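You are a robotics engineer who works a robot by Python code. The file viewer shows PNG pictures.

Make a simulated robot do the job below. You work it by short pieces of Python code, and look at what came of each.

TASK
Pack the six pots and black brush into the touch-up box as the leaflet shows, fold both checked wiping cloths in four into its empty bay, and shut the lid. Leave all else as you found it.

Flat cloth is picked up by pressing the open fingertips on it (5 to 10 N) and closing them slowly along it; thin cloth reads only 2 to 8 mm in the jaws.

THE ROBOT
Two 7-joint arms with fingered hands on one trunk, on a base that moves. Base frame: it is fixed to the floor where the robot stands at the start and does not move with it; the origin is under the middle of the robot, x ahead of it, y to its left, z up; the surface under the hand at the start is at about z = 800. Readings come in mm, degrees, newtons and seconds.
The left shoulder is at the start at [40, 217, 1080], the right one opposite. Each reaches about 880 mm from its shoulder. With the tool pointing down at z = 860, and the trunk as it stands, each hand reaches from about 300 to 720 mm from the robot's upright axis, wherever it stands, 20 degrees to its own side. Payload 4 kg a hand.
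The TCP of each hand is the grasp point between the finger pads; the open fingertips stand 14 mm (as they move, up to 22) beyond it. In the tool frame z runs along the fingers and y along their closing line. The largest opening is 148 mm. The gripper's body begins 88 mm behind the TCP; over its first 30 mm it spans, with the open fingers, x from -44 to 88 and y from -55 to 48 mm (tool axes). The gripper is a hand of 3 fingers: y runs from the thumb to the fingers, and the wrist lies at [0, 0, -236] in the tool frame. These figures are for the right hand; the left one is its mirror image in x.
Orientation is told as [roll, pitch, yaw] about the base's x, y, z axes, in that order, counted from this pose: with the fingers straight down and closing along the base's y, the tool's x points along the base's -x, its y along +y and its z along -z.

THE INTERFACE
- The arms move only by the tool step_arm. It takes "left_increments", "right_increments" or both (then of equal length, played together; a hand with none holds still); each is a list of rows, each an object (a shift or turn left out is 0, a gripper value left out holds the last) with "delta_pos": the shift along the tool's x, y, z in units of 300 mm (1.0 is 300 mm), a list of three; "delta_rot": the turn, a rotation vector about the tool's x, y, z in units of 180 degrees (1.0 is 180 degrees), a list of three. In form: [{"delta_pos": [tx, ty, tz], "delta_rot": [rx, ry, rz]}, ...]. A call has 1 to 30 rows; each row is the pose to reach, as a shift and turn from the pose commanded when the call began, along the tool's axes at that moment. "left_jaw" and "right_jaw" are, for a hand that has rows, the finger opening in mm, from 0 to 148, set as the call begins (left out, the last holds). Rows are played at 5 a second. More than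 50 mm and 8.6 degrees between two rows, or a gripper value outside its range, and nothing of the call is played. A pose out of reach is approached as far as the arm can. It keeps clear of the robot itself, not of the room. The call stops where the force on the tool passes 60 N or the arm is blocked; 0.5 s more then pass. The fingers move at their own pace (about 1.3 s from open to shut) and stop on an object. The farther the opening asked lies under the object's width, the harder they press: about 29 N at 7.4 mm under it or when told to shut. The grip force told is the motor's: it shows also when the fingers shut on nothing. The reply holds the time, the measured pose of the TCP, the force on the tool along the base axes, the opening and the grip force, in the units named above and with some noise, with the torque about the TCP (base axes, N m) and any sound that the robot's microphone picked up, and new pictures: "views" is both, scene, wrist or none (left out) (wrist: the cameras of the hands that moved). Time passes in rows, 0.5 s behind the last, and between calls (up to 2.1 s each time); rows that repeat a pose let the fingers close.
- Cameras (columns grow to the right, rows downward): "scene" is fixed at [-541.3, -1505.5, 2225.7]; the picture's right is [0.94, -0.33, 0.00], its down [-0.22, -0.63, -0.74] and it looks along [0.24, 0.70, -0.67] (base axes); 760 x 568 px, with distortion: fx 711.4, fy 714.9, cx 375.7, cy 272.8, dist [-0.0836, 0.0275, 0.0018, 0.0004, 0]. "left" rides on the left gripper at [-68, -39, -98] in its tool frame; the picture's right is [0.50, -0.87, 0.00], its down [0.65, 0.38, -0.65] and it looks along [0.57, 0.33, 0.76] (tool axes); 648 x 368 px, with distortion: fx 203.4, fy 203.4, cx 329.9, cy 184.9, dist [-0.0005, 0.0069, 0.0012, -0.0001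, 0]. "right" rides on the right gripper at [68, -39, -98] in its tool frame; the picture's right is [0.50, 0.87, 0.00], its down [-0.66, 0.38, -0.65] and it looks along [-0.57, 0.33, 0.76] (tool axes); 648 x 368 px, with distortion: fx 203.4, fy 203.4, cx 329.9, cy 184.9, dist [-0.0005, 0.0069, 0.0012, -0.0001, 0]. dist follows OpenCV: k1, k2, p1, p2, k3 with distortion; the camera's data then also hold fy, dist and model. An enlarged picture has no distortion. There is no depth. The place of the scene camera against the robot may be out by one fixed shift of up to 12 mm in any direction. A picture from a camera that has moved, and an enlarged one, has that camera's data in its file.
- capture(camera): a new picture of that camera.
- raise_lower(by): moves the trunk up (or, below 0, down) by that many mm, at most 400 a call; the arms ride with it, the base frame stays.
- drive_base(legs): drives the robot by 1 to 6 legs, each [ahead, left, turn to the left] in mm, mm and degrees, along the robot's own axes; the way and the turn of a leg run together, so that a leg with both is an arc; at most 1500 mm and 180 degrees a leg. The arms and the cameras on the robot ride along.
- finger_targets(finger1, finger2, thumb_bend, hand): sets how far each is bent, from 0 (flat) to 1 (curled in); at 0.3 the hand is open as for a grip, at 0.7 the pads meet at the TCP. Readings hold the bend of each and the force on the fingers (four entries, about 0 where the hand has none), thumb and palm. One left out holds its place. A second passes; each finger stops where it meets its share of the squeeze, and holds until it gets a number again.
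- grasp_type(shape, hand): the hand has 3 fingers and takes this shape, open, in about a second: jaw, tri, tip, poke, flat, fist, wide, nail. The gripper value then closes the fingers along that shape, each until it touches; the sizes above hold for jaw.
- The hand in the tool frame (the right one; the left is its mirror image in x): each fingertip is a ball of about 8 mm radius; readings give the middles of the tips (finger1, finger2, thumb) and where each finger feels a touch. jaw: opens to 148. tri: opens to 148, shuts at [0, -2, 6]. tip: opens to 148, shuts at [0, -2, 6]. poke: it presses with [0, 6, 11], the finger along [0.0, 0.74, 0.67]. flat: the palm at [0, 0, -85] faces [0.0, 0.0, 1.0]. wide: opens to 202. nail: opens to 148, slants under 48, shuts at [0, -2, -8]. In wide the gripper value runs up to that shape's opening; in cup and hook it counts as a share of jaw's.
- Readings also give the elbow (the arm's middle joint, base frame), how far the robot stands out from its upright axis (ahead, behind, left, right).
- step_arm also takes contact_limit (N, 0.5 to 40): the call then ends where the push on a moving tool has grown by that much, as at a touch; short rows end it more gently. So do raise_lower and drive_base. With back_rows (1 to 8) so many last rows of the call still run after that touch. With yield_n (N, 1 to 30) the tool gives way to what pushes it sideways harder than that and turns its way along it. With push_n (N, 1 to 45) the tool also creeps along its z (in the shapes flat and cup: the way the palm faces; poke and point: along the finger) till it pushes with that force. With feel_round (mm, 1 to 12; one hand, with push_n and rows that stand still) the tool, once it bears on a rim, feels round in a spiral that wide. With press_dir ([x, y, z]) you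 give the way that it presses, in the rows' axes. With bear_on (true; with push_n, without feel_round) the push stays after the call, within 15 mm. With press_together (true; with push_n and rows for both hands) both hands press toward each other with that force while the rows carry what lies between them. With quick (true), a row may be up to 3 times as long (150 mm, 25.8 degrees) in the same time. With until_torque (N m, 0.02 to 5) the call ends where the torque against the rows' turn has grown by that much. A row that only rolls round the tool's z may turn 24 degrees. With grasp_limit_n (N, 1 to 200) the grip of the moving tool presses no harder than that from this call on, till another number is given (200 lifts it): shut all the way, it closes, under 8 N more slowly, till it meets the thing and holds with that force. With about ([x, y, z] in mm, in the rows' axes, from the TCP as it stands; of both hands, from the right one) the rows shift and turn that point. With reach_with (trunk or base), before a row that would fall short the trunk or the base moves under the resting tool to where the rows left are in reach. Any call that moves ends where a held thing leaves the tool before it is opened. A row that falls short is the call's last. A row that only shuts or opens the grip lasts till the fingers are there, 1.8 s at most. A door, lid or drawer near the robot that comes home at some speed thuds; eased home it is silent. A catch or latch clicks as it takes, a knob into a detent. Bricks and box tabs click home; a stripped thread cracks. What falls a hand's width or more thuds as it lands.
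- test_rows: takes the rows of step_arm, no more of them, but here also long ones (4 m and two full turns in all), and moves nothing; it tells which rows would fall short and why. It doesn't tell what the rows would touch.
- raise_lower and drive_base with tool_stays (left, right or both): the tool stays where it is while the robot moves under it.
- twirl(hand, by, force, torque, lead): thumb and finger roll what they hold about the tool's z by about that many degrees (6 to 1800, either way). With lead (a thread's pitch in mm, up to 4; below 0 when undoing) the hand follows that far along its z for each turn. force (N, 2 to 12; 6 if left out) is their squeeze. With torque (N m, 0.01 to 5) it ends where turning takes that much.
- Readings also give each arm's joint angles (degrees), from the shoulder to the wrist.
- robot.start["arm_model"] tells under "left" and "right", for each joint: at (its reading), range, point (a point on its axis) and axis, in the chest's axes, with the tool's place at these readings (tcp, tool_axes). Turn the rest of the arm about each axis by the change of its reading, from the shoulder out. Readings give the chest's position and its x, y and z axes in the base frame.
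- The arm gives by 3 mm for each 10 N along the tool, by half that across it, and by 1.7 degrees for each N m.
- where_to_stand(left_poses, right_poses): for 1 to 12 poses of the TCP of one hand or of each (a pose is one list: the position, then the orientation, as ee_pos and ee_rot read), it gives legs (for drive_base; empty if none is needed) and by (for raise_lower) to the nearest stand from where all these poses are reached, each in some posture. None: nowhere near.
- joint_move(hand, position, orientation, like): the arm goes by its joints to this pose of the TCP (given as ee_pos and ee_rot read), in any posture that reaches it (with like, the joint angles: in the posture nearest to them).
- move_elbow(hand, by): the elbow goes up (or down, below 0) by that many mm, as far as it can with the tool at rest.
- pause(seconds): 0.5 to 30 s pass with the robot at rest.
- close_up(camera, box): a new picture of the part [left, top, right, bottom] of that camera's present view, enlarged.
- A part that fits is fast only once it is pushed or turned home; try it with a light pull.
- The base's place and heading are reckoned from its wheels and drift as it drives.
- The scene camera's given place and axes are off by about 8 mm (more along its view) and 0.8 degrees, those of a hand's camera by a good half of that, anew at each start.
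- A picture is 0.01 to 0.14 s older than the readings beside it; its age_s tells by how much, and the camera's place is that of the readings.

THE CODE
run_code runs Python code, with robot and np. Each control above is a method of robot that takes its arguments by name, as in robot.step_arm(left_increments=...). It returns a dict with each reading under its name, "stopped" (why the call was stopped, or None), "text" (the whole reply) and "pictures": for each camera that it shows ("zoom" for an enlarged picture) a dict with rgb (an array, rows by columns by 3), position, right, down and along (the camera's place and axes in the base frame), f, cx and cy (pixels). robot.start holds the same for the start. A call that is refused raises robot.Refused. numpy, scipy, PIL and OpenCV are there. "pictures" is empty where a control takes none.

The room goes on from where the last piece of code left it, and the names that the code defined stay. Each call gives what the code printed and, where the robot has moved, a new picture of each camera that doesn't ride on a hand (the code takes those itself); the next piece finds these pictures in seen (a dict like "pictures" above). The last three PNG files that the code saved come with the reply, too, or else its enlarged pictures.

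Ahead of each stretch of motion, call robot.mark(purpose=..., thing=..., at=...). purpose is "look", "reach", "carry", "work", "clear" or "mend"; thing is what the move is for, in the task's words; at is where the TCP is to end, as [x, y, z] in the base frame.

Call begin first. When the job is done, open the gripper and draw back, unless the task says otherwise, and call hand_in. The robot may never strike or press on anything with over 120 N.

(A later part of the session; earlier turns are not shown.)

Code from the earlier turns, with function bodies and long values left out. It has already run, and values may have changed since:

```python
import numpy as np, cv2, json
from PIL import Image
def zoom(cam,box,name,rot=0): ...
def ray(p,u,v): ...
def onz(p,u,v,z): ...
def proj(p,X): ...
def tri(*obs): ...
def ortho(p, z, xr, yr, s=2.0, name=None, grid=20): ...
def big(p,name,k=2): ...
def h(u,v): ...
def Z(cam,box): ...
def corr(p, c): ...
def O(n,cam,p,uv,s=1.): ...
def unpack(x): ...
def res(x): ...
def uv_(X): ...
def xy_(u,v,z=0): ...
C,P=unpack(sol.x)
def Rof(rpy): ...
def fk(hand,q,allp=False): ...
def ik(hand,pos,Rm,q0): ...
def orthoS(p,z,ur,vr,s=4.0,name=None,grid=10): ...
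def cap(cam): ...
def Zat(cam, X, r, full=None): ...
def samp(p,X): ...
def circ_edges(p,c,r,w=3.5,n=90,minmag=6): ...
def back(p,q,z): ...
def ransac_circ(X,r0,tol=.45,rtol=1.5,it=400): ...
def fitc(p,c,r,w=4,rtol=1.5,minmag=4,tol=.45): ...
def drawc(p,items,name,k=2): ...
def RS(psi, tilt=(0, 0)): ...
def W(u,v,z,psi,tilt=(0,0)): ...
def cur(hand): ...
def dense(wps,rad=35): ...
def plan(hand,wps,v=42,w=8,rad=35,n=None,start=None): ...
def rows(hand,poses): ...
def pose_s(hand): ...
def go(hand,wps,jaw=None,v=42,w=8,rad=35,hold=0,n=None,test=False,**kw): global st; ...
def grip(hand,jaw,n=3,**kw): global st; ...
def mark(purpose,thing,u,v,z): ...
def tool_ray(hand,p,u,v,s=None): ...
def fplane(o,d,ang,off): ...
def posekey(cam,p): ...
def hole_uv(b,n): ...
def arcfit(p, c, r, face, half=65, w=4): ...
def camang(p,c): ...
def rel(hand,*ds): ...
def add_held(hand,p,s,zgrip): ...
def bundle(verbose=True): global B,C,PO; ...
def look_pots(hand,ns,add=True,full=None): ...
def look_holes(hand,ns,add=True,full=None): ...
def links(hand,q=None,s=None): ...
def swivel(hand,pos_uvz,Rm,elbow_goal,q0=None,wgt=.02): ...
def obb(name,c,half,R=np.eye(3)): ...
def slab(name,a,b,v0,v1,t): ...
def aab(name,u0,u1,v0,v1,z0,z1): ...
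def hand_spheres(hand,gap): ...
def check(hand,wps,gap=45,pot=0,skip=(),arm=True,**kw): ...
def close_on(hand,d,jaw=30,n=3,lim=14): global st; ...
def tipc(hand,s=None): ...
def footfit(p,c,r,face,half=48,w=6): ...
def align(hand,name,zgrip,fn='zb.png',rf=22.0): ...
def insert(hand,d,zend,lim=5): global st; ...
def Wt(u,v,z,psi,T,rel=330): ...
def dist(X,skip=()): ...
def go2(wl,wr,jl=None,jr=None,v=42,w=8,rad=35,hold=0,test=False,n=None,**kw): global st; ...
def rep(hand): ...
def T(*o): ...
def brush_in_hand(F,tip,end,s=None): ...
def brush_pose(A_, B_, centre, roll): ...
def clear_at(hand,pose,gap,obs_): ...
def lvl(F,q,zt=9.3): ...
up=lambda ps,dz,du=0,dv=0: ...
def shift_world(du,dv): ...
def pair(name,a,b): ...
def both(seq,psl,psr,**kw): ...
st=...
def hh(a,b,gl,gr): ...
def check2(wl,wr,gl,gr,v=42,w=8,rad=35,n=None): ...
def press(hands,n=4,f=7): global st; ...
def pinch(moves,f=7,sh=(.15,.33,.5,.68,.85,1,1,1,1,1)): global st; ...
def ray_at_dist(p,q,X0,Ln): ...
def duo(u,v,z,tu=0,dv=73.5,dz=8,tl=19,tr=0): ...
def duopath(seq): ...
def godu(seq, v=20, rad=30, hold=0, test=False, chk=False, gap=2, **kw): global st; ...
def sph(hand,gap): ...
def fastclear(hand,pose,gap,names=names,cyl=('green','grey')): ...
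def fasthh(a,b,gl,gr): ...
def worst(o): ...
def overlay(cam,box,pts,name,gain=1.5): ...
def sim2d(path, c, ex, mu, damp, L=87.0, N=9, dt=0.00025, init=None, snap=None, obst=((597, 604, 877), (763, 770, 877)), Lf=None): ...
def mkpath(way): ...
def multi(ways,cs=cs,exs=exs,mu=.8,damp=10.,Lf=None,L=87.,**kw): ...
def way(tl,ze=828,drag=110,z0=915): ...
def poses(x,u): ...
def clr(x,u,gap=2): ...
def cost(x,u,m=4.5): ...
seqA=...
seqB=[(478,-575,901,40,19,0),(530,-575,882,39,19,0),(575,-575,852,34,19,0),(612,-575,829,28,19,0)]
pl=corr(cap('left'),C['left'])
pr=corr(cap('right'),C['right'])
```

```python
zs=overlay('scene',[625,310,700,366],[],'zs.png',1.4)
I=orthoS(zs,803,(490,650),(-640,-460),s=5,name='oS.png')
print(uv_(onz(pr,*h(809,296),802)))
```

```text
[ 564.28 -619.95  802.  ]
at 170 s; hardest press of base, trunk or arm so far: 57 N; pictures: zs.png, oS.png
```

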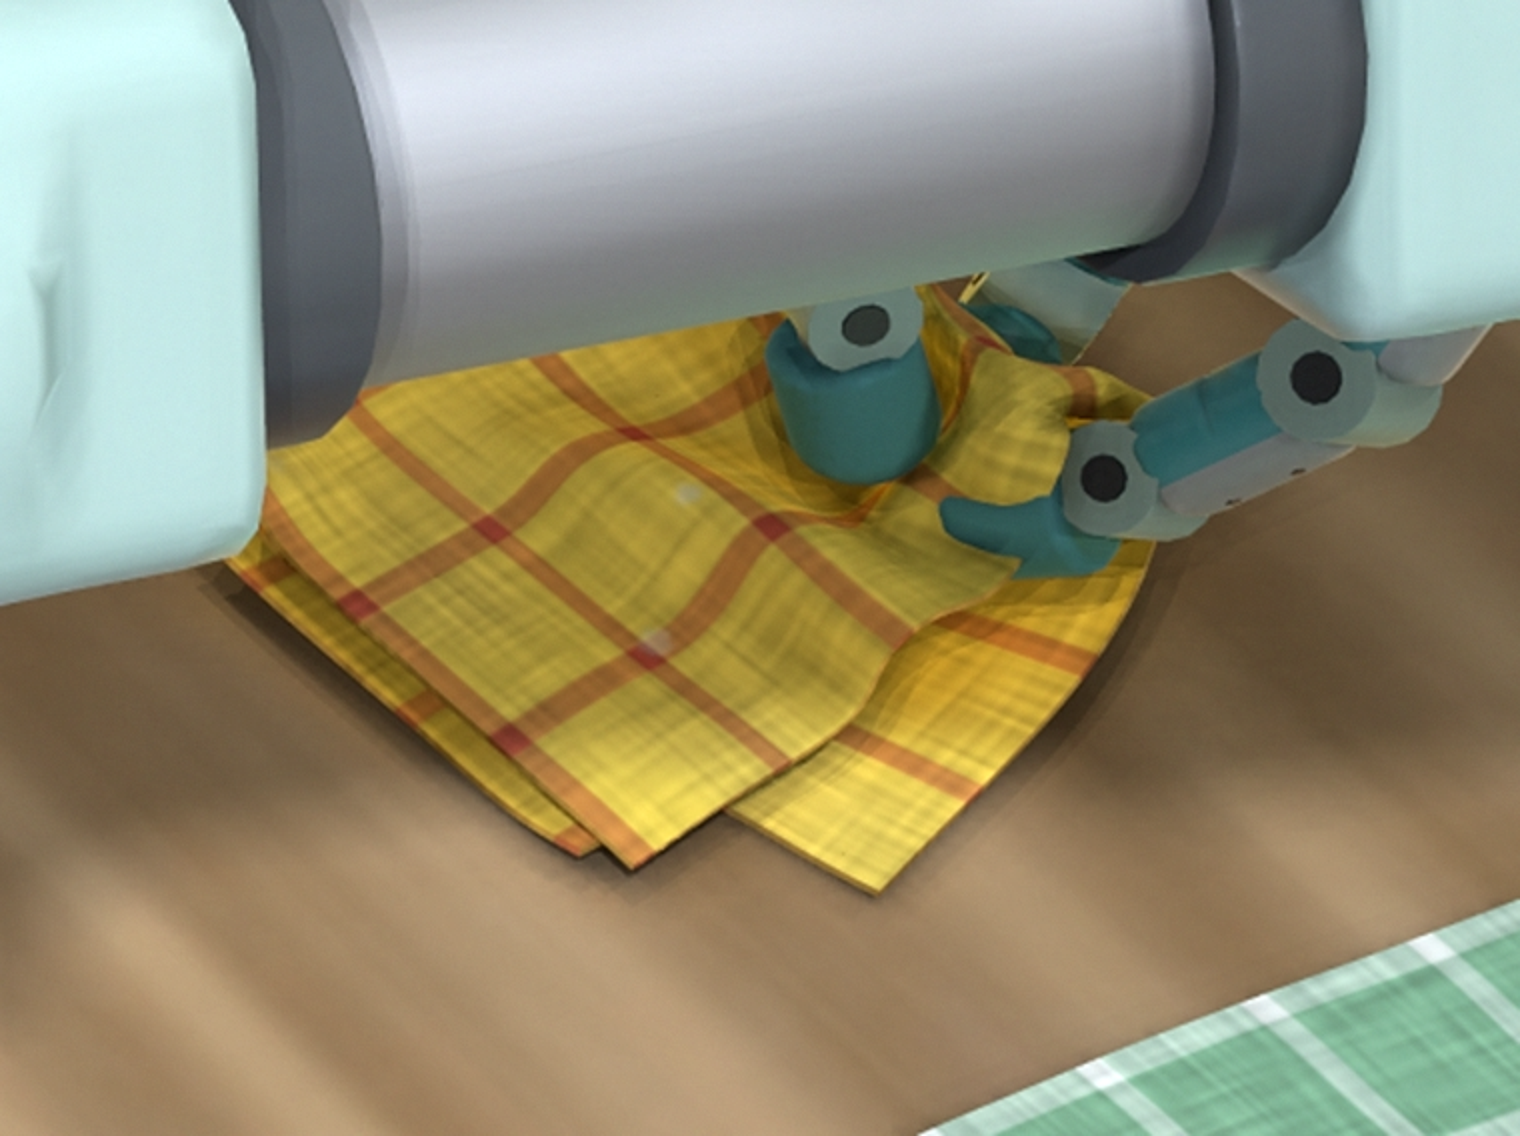

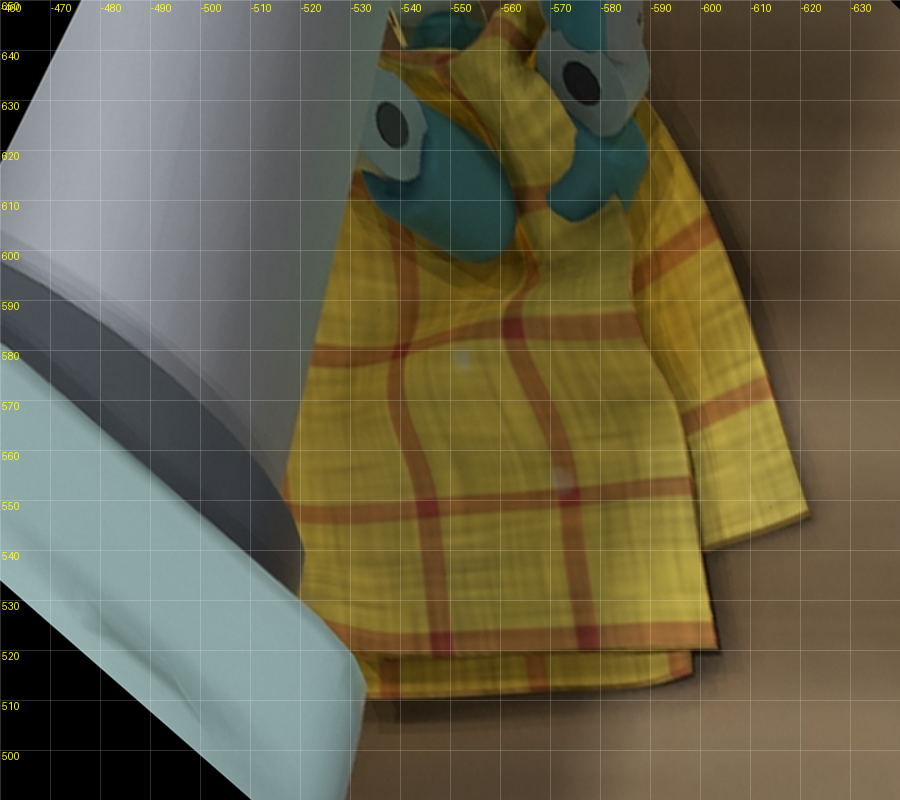

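```python
zr=overlay('right',[240,110,420,250],[],'zr.png',1.8); zl=overlay('left',[270,125,430,205],[],'zl.png',2.2)
print(tri((zs,*h(877,893)),(pr,*h(809,296))), uv_(tri((zs,*h(877,893)),(pr,*h(809,296)))[0]))
print(st['right_fingertips'],st['left_fingertips'])
```

```text
(array([ 628.2, -543.2,  796.8]), [1.2, 1.2]) [ 553.01 -619.59  796.8 ]
[[6.6, 3.8, 7.1], [-9.2, 4.2, 5.2], [0.5, -10.3, 5.7]] [[-8.3, 4.8, 6.4], [9.1, 7.1, 5.0], [-0.2, -8.3, 6.5]]
at 170 s; hardest press of base, trunk or arm so far: 57 N; pictures: zr.png, zl.png
```

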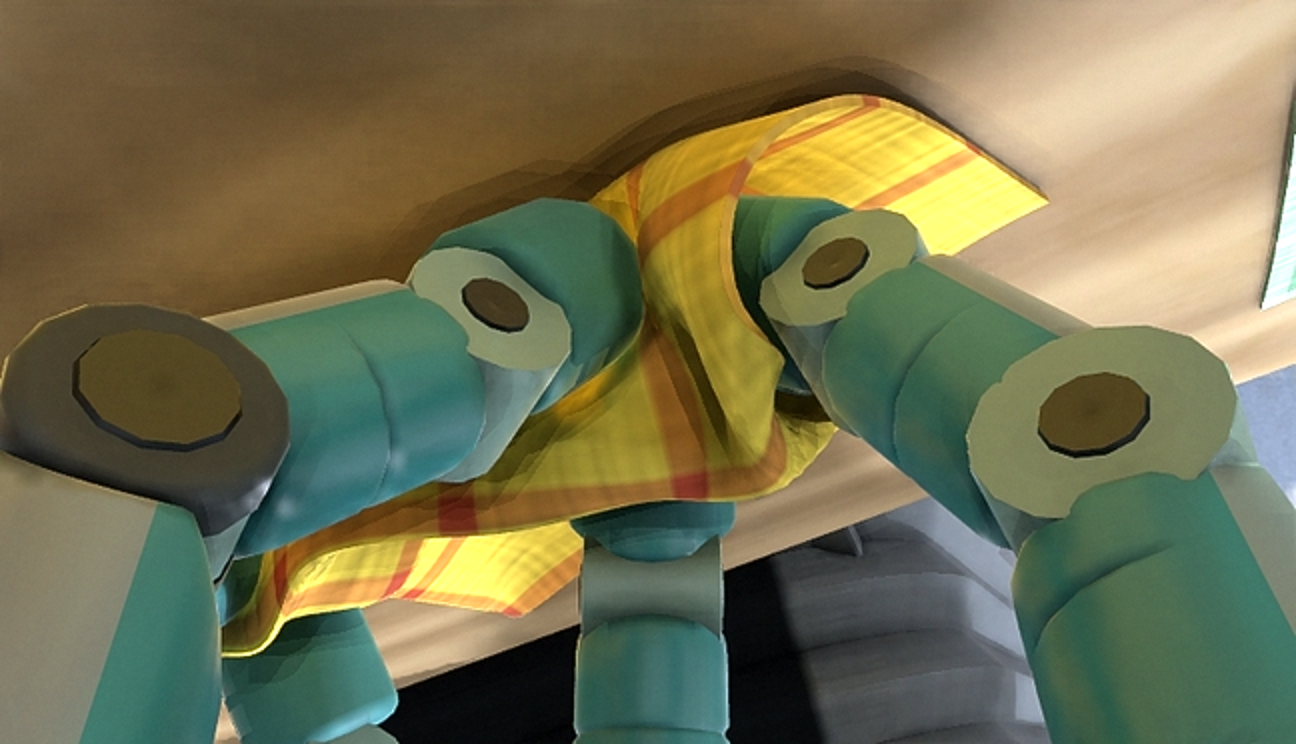

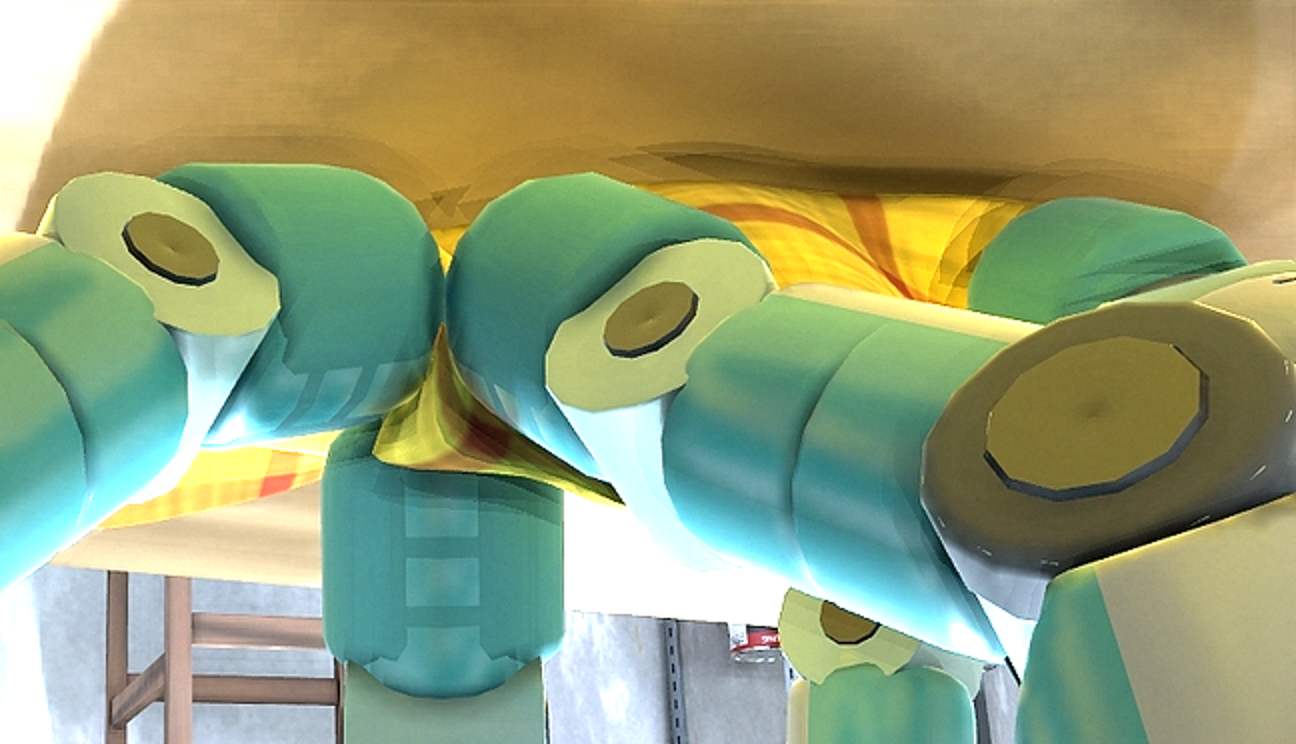

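```python
mark('clear','yellow checked cloth',640,-590,925)
a0=W(610,-498,837,60,(28,19)); b0=W(610,-578,831,120,(28,0))
print(fasthh(a0,b0,36,36),fastclear('right',b0,36,['shelf'],()))
go2([a0],[b0],jl=36,jr=36,n=2,hold=2)
wl=[W(634,-484,882,60,(22,17)),W(632,-470,945,60,(5,10))]; wr=[W(634,-584,876,120,(22,0)),W(630,-600,930,120,(5,0))]
check('left',wl,gap=36,arm=False)
go2(wl,wr,v=30)
pl=corr(cap('left'),C['left']); pr=corr(cap('right'),C['right'])
pair('oL.png',orthoS(pl,803,(490,670),(-650,-460),s=3.5),orthoS(pr,803,(490,670),(-650,-460),s=3.5))
zs=overlay('scene',[625,305,705,365],[],'zs.png',1.4)
```

```text
15.96072987312536 {'shelf': 7.037956949672321}
left t 171.2 uvz,psi,tilt [ 610.6 -499.4  838.6] 60.1 [26.7 17.8] F [ 0.4 -0.8 -0.4] gap 37.6 grip 0.1 ff [0.0, 0.0, 0.0, 0.0, 0.0, 0.0] q [ 84.  -3. -89.  47. -97. 111. -16.] elbow [ 529. -232. 1042.] stopped None
right t 171.2 uvz,psi,tilt [ 610.3 -578.   831.7] 119.8 [26.8  0.4] F [-0.6 -0.2  1. ] gap 36.1 grip 0.0 ff [0.0, 0.1, 0.0, 0.0, 0.0, 0.1] q [  98.   22. -116.   68.  -94.  114.  -29.] elbow [ 512. -733. 1116.] stopped None
6 rows; [(('cam', 'rightw'), (np.float64(25.2), array([ 617., -495.,  851.]))), (('finger', 'shelf'), (np.float64(29.4), array([ 617., -495.,  851.])))]
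left t 172.9 uvz,psi,tilt [ 632.8 -467.7  943.7] 59.9 [ 4.8 10.2] F [-0.3  0.5 -0.3] gap 37.6 grip 0.0 ff [0.0, 0.1, 0.1, 0.0, 0.1, 0.0] q [  99.    5.  -88.   71. -107.  107.    3.] elbow [ 528. -184. 1136.] stopped None
right t 172.9 uvz,psi,tilt [ 630.7 -599.7  928.3] 120.0 [ 5.  -0.5] F [-0.5 -0.  -0.4] gap 36.1 grip 0.1 ff [0.0, 0.1, 0.0, 0.1, 0.1, 0.0] q [ 111.   34. -110.   90. -101.  104.  -12.] elbow [ 465. -799. 1182.] stopped None
at 173 s; hardest press of base, trunk or arm so far: 57 N; pictures: scene, oL.png, zs.png
```

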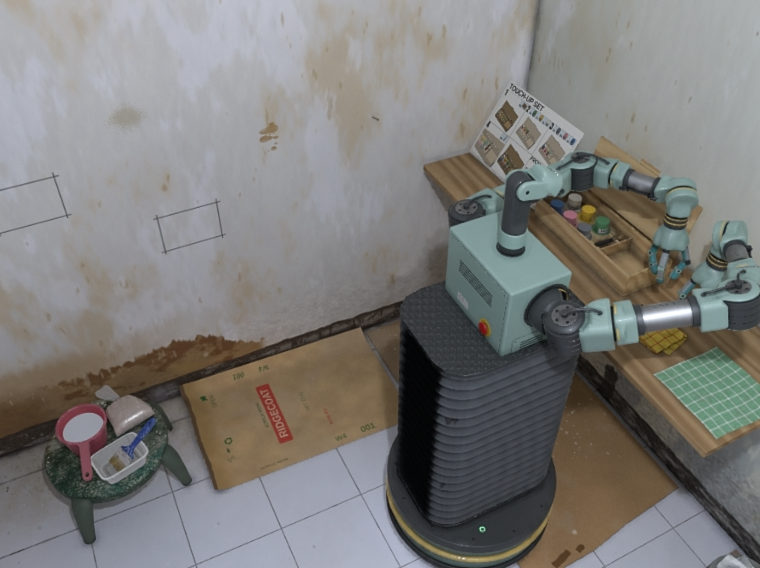

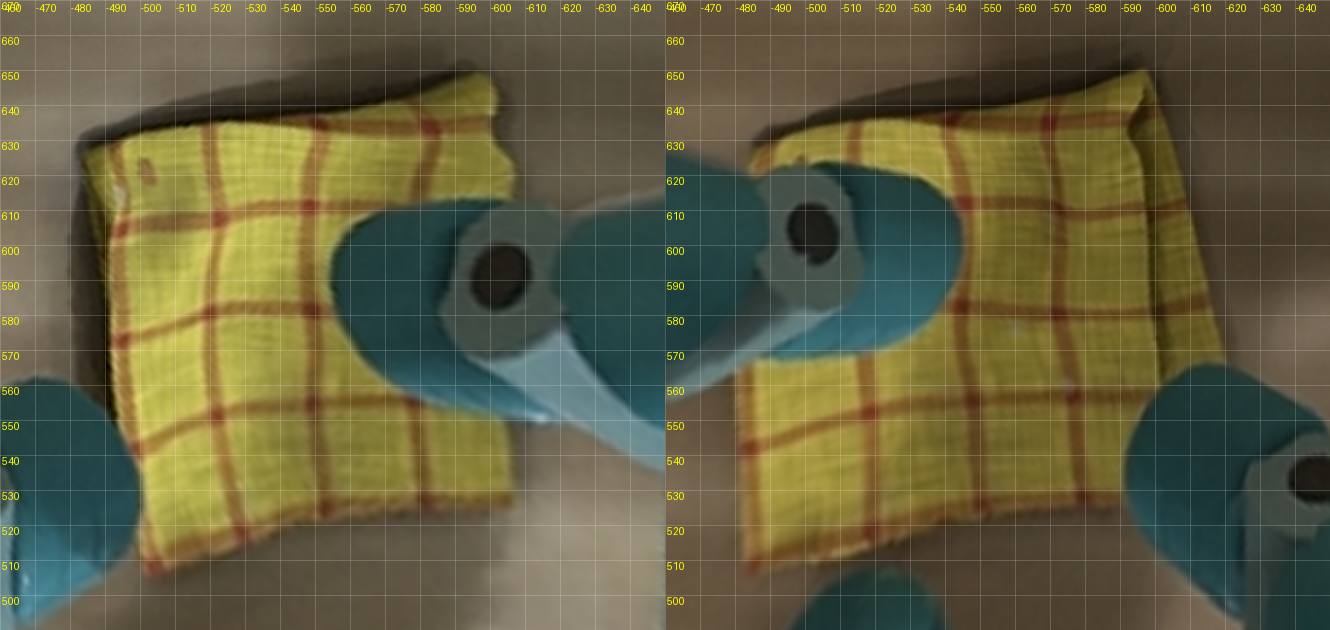

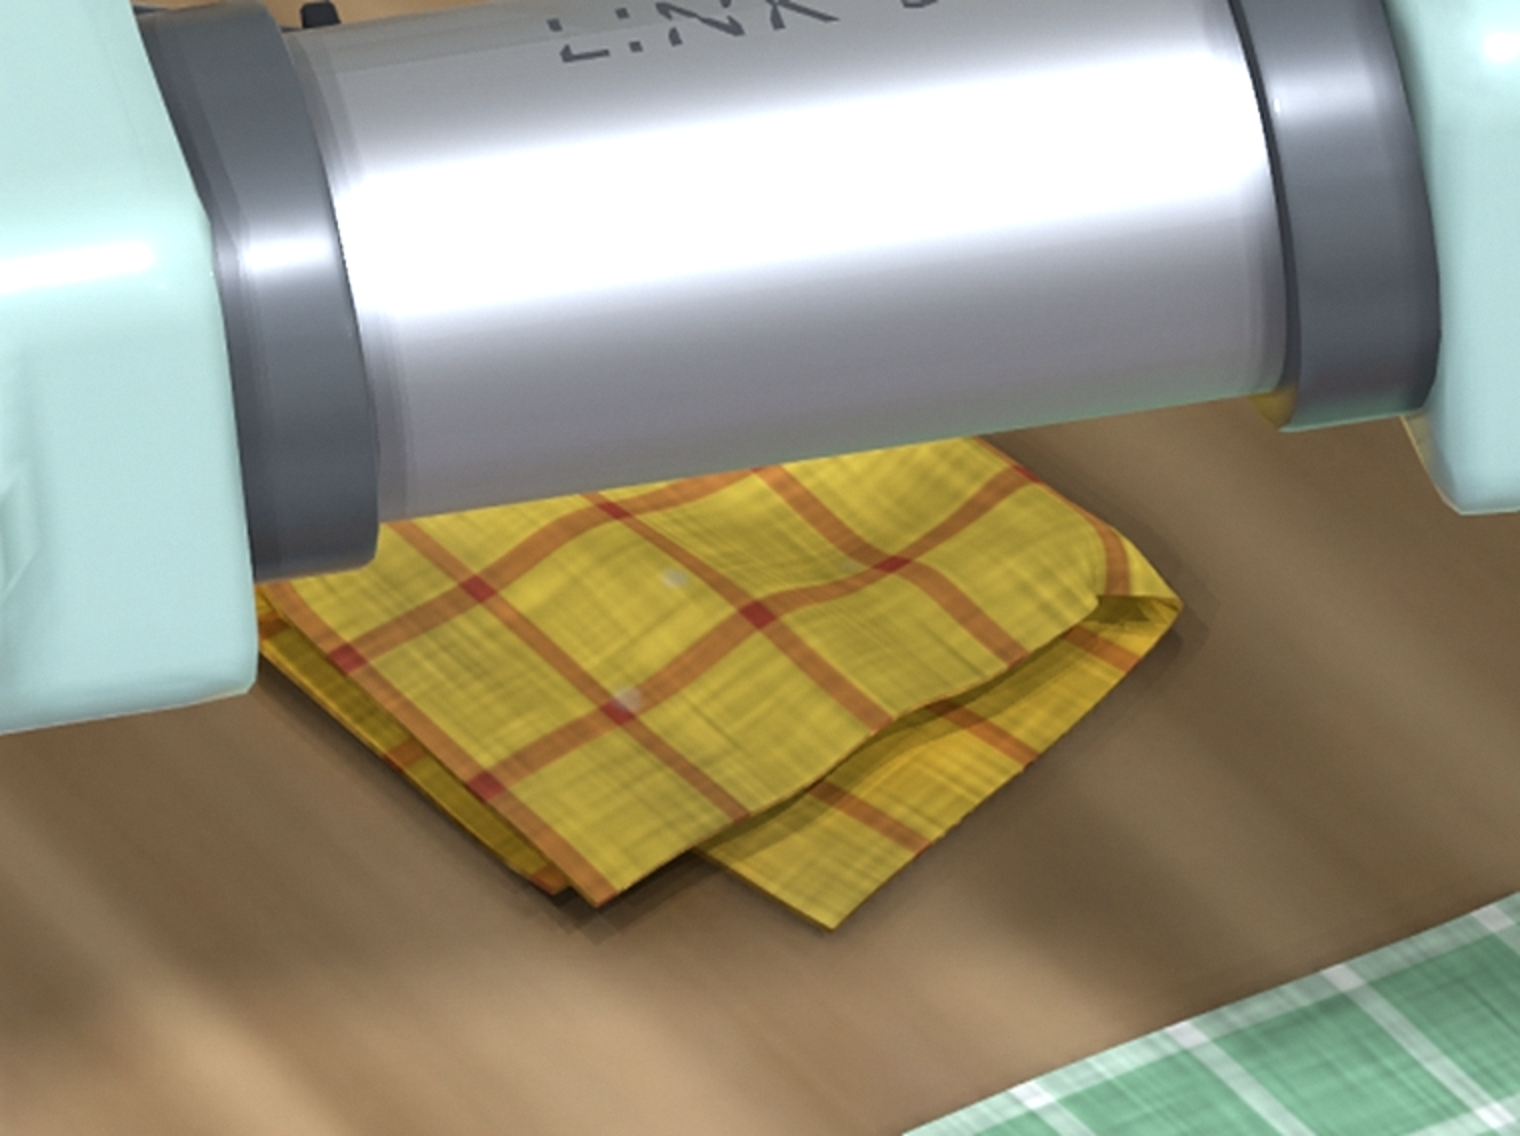

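```python
pts=np.array([xy_(u,v,803) for u in (505,655) for v in (-478,-628)])
zl=corr(Zat('left',pts,6,pl),C['left']); zr=corr(Zat('right',pts,6,pr),C['right'])
def save2(p,name,gain=1.5):
    im=Image.fromarray(np.clip(p['rgb']*gain,0,255).astype(np.uint8)); im.resize((im.width*2,im.height*2),Image.BICUBIC).save(name)
save2(zl,'zl.png'); save2(zr,'zr.png'); orthoS(zs,803,(490,670),(-650,-460),s=5,name='oS.png')
```

```text
at 173 s; hardest press of base, trunk or arm so far: 57 N; pictures: zl.png, zr.png, oS.png
```

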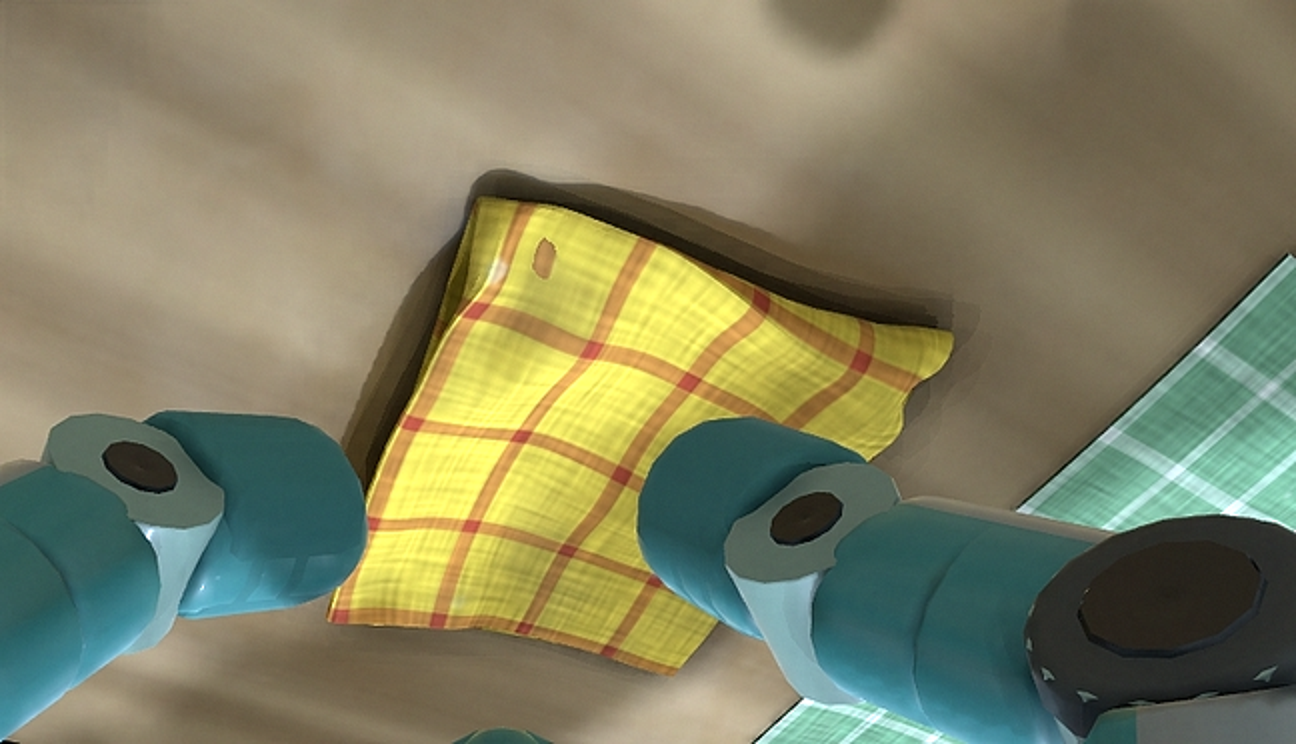

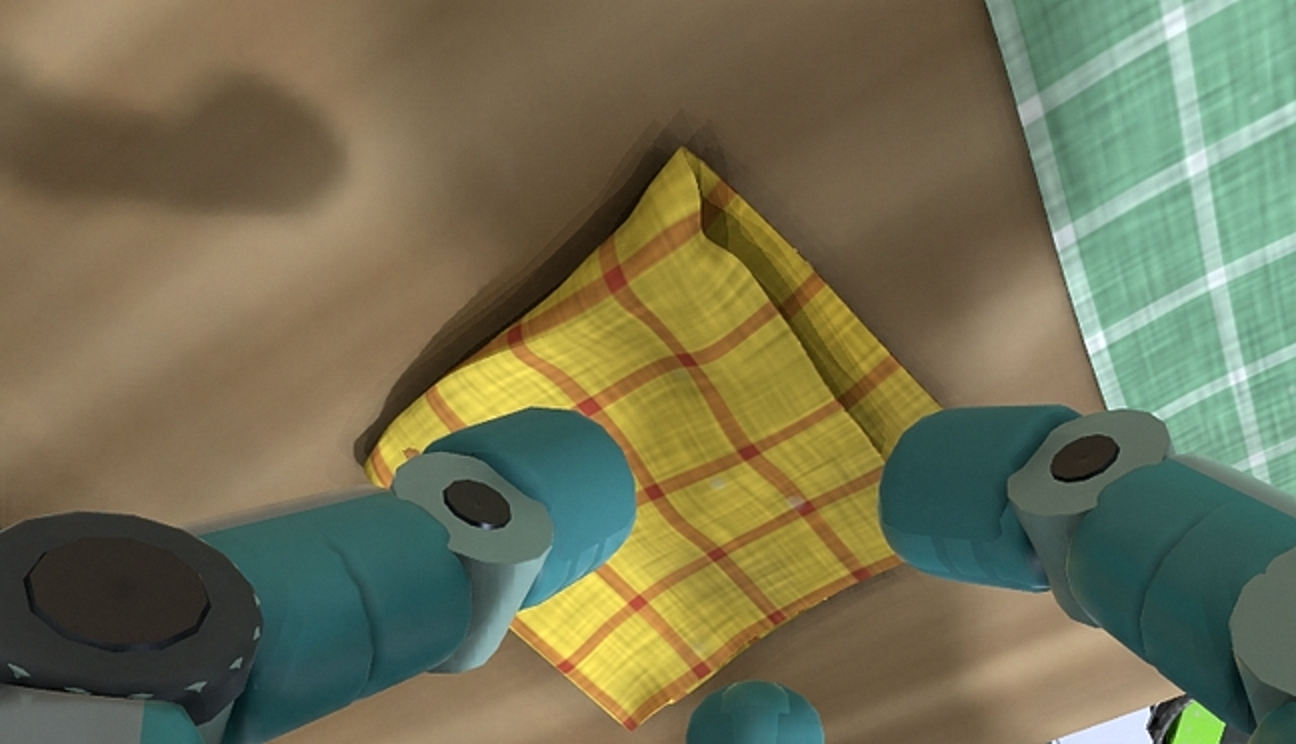

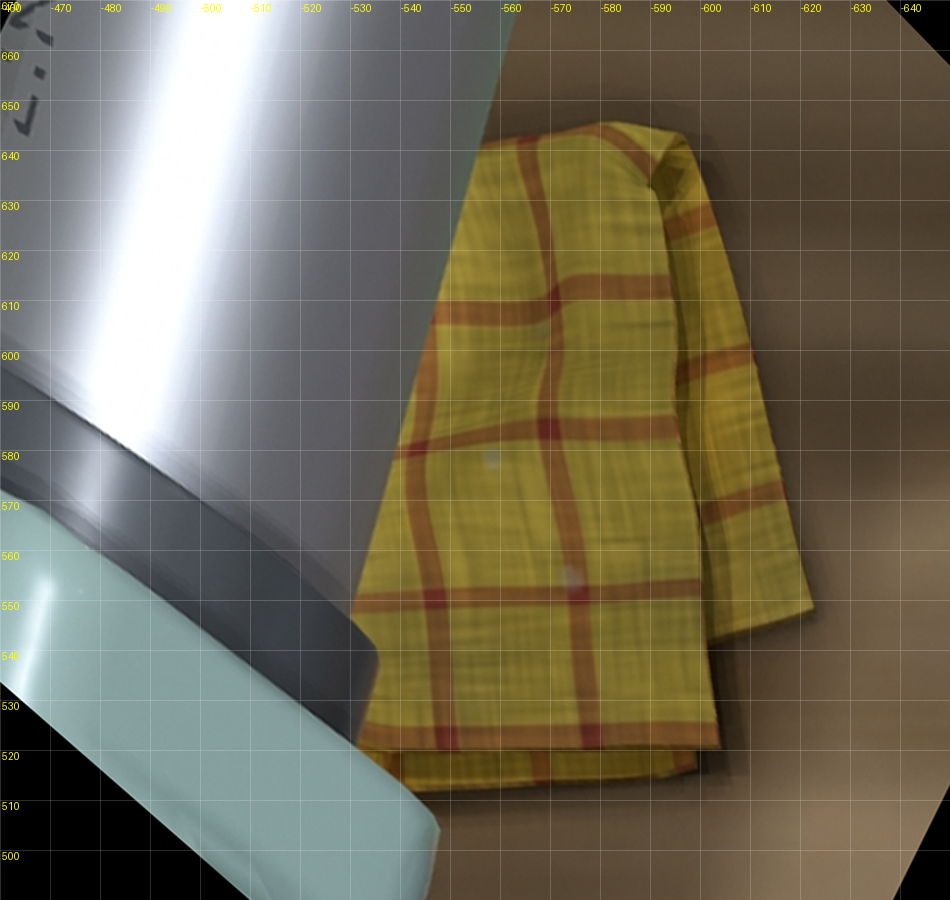

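```python
G={'hem,t':((340,617),(630,722)),'hem,1':((438,621),(702,671)),'hem,2':((524,628),(776,618)),'hem,3':((608,652),(862,575)),
 '1,1':((470,526),(638,603)),'1,2':((567,550),(717,554)),'1,3':((655,581),(805,508)),'2,2':((623,476),(653,493)),'3,2':((688,382),(588,407)),'4,2':((762,301),(515,336)),'4,3':((862,362),(614,278)),'tip':((951,333),(683,148)),'1,t':((372,524),(566,667))}
for k,(a,b) in G.items(): print(k,T((zl,a),(zr,b)))
for k,(a,b) in {'hem,3':((862,575),(487,785)),'1,3':((805,508),(620,712)),'2,3':((749,452),(759,614)),'3,3':((686,360),(892,565)),'tip':((683,148),(1182,603))}.items(): print('scene',k,T((zr,a),(zs,b)))
print('outer corner',T((zl,(677,675)),(zs,(598,908))))
print('low corner',uv_(onz(zs,*h(833,930),801)), 'green corner',uv_(onz(zl,*h(1288,255),801)))
```

```text
hem,t (array([ 523.7, -497.7,  820. ]), [0.6, 0.6])
hem,1 (array([ 526. , -524.8,  813.2]), [0.1, 0.1])
hem,2 (array([ 527.7, -551.7,  806.6]), [0.1, 0.1])
hem,3 (array([ 528.5, -580.3,  805.5]), [0.3, 0.3])
1,1 (array([ 553.8, -520.5,  806.5]), [0.2, 0.2])
1,2 (array([ 556.2, -548.7,  804.8]), [0.3, 0.3])
1,3 (array([ 557.2, -577.2,  804.8]), [0.5, 0.5])
2,2 (array([ 584.7, -546.7,  808.3]), [0.3, 0.3])
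3,2 (array([ 612.6, -546.6,  806.4]), [0.4, 0.4])
4,2 (array([ 638. , -545.9,  812. ]), [0.2, 0.2])
4,3 (array([ 638.5, -573.7,  816.1]), [0.6, 0.6])
tip (array([ 649.5, -597.5,  803.3]), [0.3, 0.3])
1,t (array([ 551.4, -493.9,  816.7]), [0.1, 0.1])
scene hem,3 (array([ 524.7, -578.3,  801.1]), [0.9, 0.9])
scene 1,3 (array([ 554.1, -574.9,  800. ]), [0.8, 0.8])
scene 2,3 (array([ 581.4, -572.7,  806.2]), [0.9, 0.9])
scene 3,3 (array([ 609.6, -571.9,  803.1]), [0.7, 0.7])
scene tip (array([ 647.9, -595.1,  798.2]), [1.5, 1.5])
outer corner (array([ 523.7, -606. ,  802.1]), [3.2, 3.2])
low corner [ 550.19 -621.85  801.  ] green corner [ 699.57 -658.42  801.  ]
at 173 s; hardest press of base, trunk or arm so far: 57 N; pictures: none, as the robot has not moved
```

```python
mark('reach','yellow checked cloth: upper corner',524.5,-582.5,826)
wr=[W(560,-592,895,142),W(524.5,-582.5,858,153),W(524.5,-582.5,828,153)]
print(min(fasthh(cur('left'),p,37,20) for p in plan('right',wr,v=34)))
go('right',wr,jaw=20,v=34,rad=30)
pr=corr(cap('right'),C['right']); pl=corr(cap('left'),C['left'])
tips=np.array(st['right_fingertips']); p,R=cur('right'); print([uv_(p+R@t).round(1) for t in tips])
zr=overlay('right',[230,90,430,260],[],'zr.png',1.6); zl=overlay('left',[280,130,460,270],[],'zl.png',1.5)
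```

```text
48.11626085717924
right t 174.9 uvz,psi,tilt [ 524.9 -583.2  828.9] 153.1 [0.1 0.2] F [ 0.4 -0.2  0. ] gap 20.5 grip 0.1 ff [0.1, 0.0, 0.0, 0.0, 0.0, 0.0] q [ 103.   42. -111.  122. -114.   89.  -12.] elbow [ 451. -839. 1133.] stopped None
[array([ 534. , -598.3,  823.2]), array([ 506.8, -583.8,  822.7]), array([ 532.9, -567.7,  822.4])]
at 175 s; hardest press of base, trunk or arm so far: 57 N; pictures: scene, zr.png, zl.png
```

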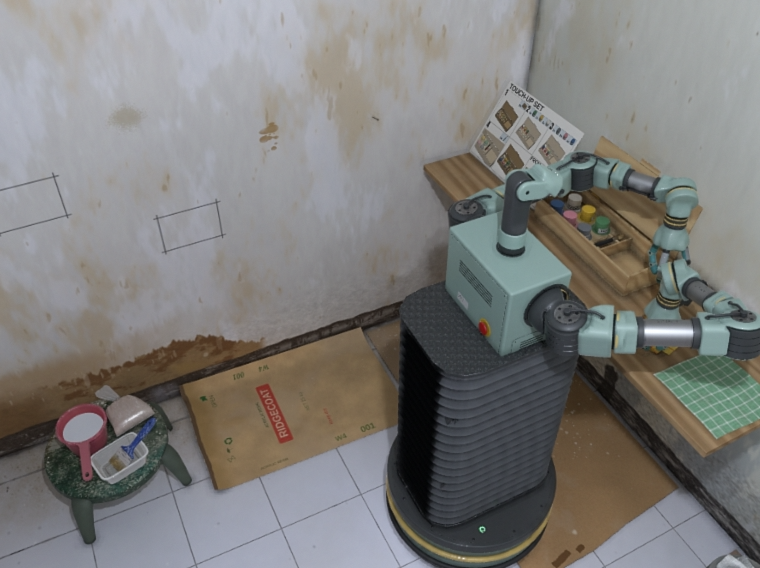

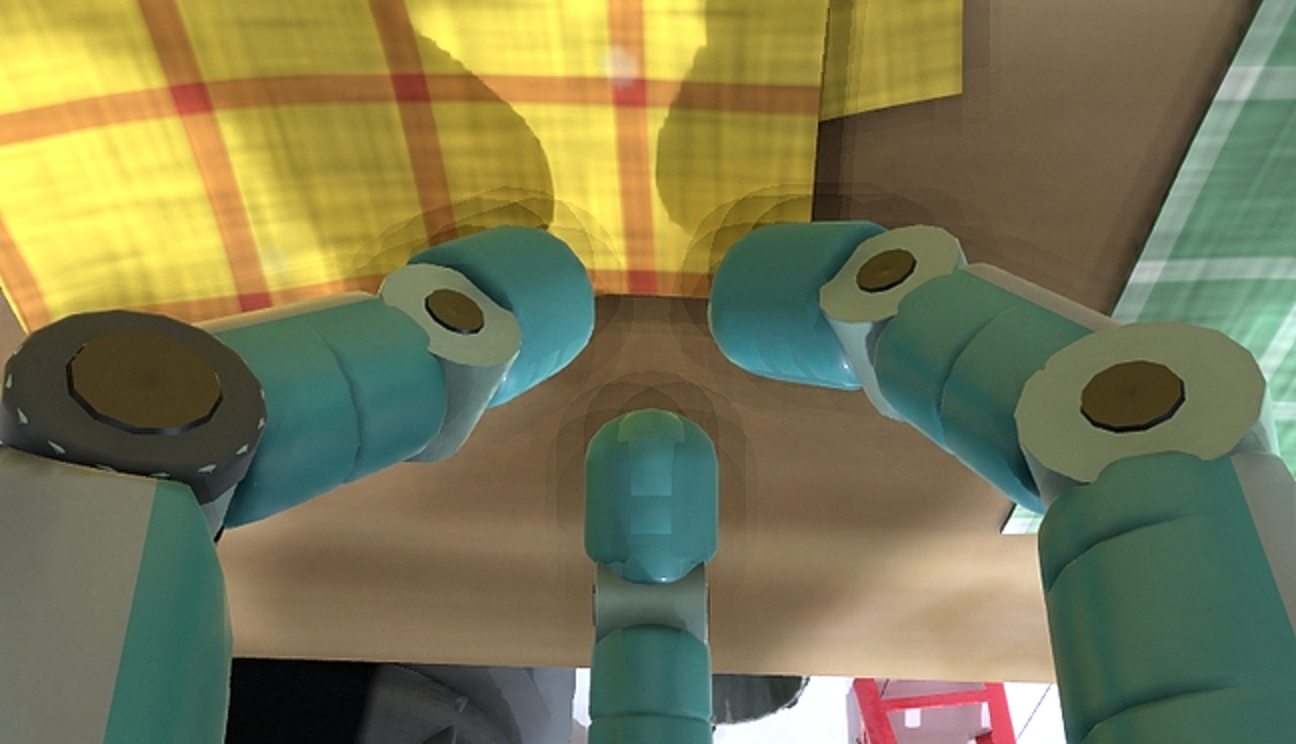

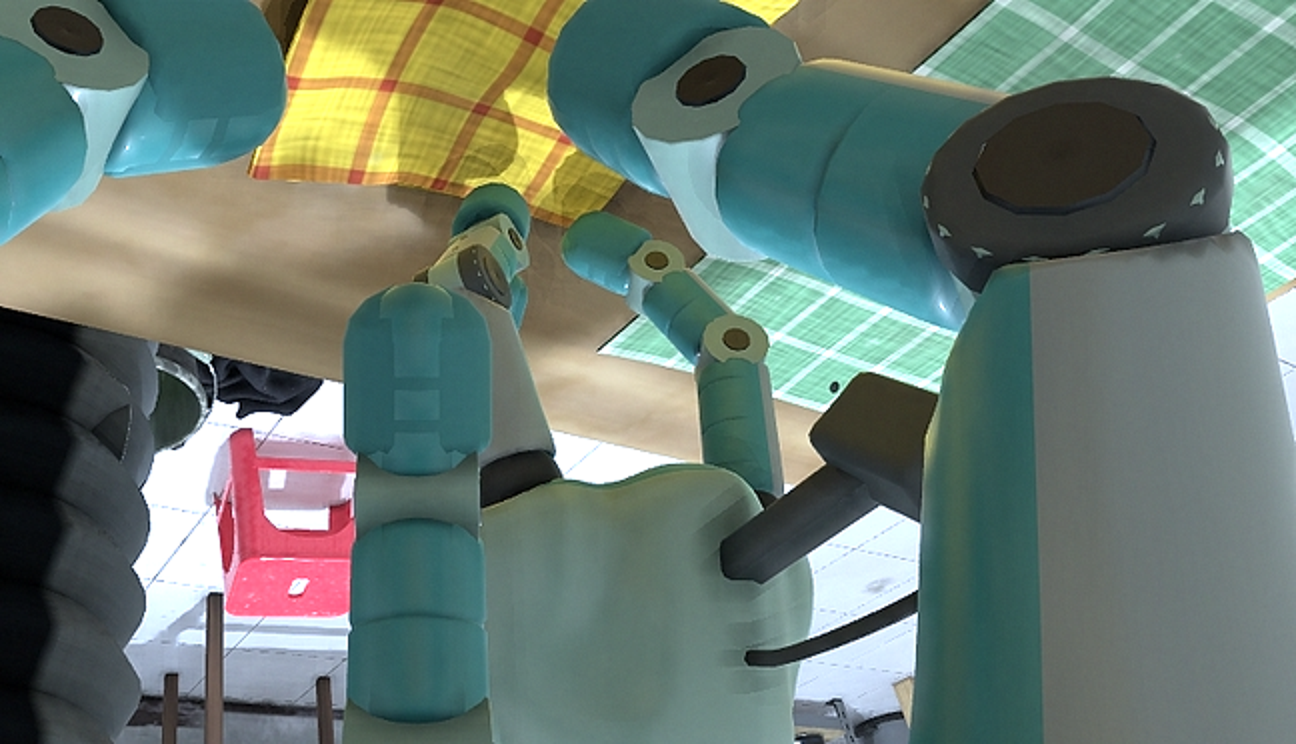

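```python
mark('work','yellow checked cloth: square the upper half',546,-599,816)
go('right',[W(525,-582.5,819,153)],v=10)
press(['right'],n=3,f=4)
z0=uv_(cur('right')[0])[2]
go('right',[W(535,-591,z0,158),W(546.5,-599,z0,163)],v=6,push_n=4)
pr=corr(cap('right'),C['right']); pl=corr(cap('left'),C['left'])
big(pr,'r.png'); big(pl,'l.png')
```

```text
right t 176.5 uvz,psi,tilt [ 524.8 -582.5  819. ] 153.1 [0.1 0.2] F [ 0.4  0.5 -0.2] gap 20.8 grip 0.1 ff [0.0, 0.0, 0.1, 0.0, 0.0, 0.0] q [ 102.   42. -112.  122. -115.   88.  -11.] elbow [ 454. -837. 1127.] stopped None
right t 177.3 uvz,psi,tilt [ 524.8 -582.2  818.5] 153.1 [-0.  -0.1] F [ 1.  -0.2  3.5] gap 18.8 grip 0.1 ff [0.0, 0.0, 0.0, 0.0, 0.0, 0.1] q [ 101.   42. -112.  122. -115.   88.  -10.] elbow [ 452. -834. 1126.] stopped None
right t 179.2 uvz,psi,tilt [ 546.8 -599.8  817.7] 162.6 [-0.1  0. ] F [-0.2  0.   3.7] gap 20.2 grip 0.1 ff [0.0, 0.1, 0.1, 0.1, 0.0, 0.0] q [ 102.   43. -113.  117. -113.   87.  -26.] elbow [ 447. -841. 1129.] stopped None
at 179 s; hardest press of base, trunk or arm so far: 57 N; pictures: scene, r.png, l.png
```

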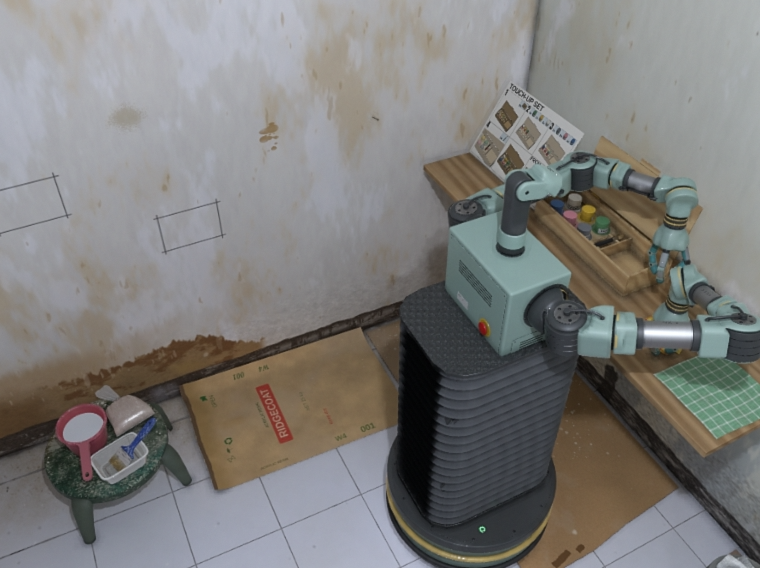

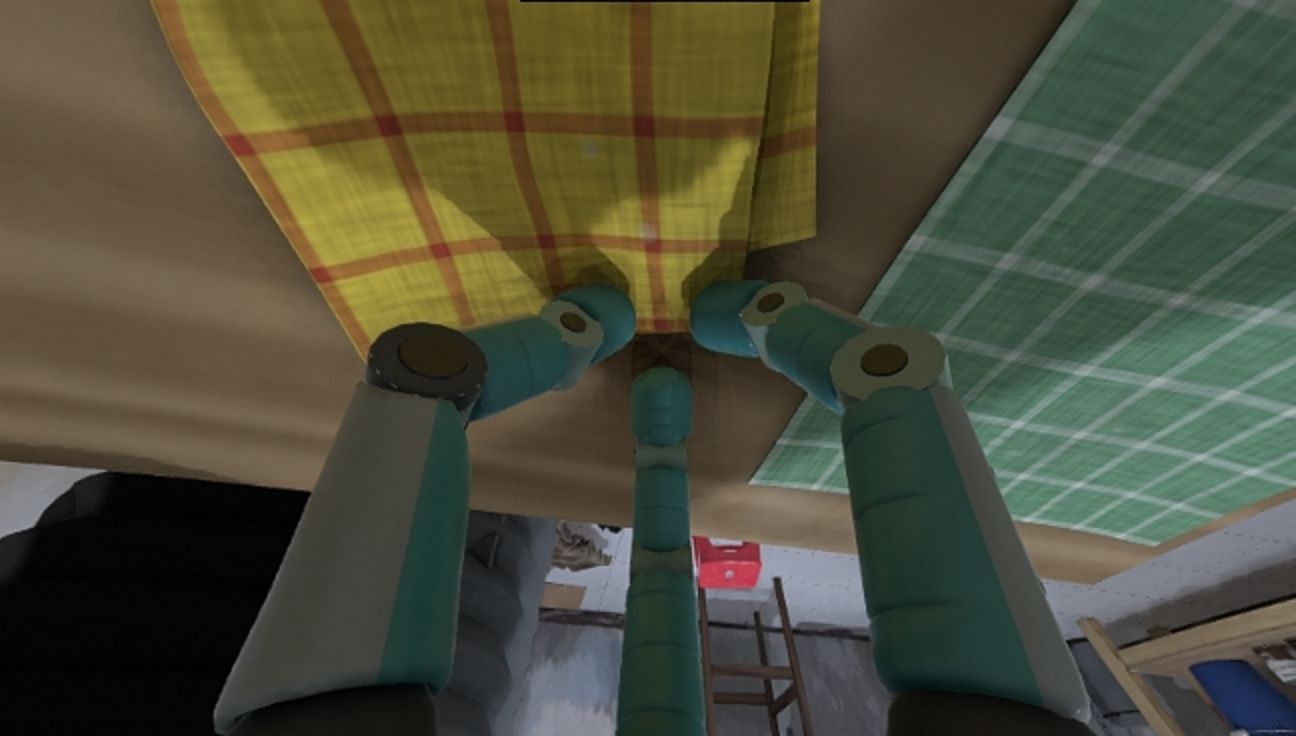

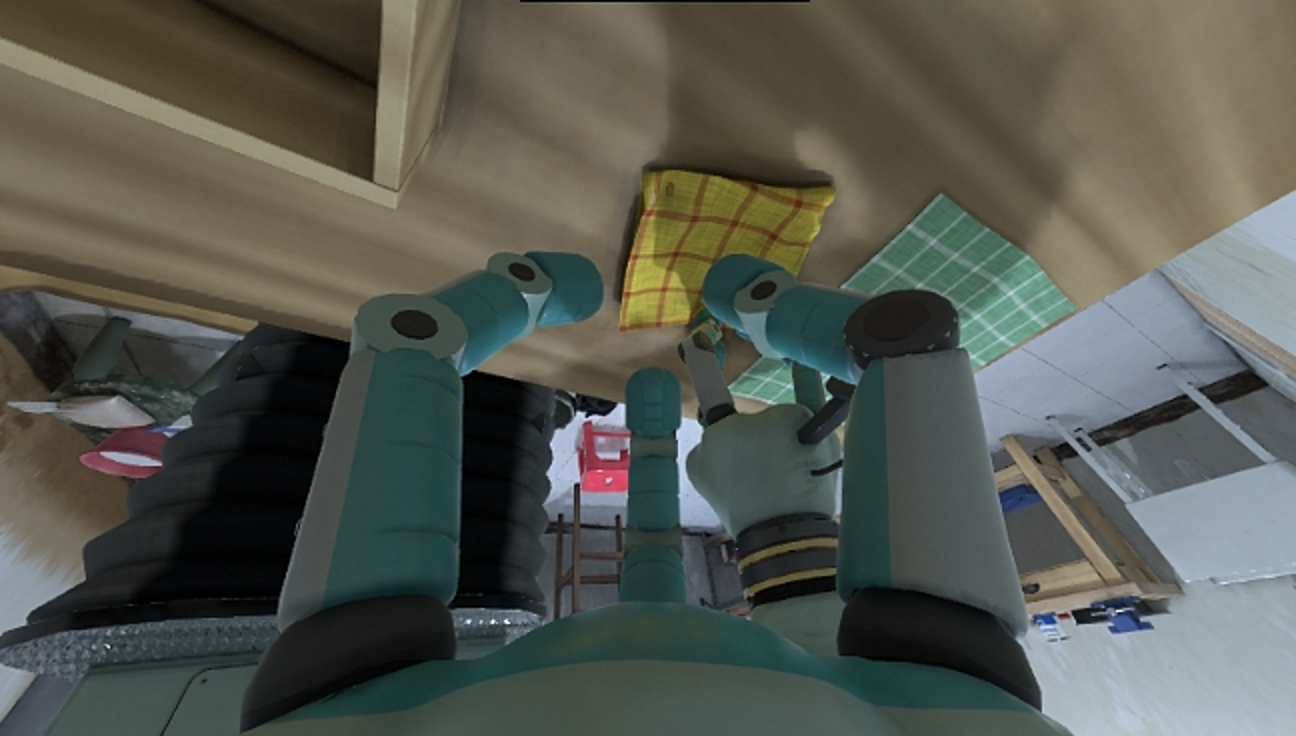

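```python
zr=overlay('right',[300,40,440,190],[],'zr.png',1.6)
for n,q,z in [('low corner',(816,238),802),('low/top hem cross',(749,251),802),('low edge back',(819,5),802),('top edge',(746,270),804),('top edge2',(760,128),808),('hem',(660,333),804),('green',(858,318),802)]: print(n,uv_(onz(pr,*h(*q),z)).round(1))
orthoS(pr,803,(530,640),(-670,-560),s=7,name='oR.png')
```

```text
low corner [ 586.3 -630.3  802. ]
low/top hem cross [ 578.8 -614.   802. ]
low edge back [ 629.4 -609.3  802. ]
top edge [ 574.2 -614.5  804. ]
top edge2 [ 608.  -604.5  808. ]
hem [ 547.9 -595.7  804. ]
green [ 565.7 -654.6  802. ]
at 179 s; hardest press of base, trunk or arm so far: 57 N; pictures: zr.png, oR.png
```

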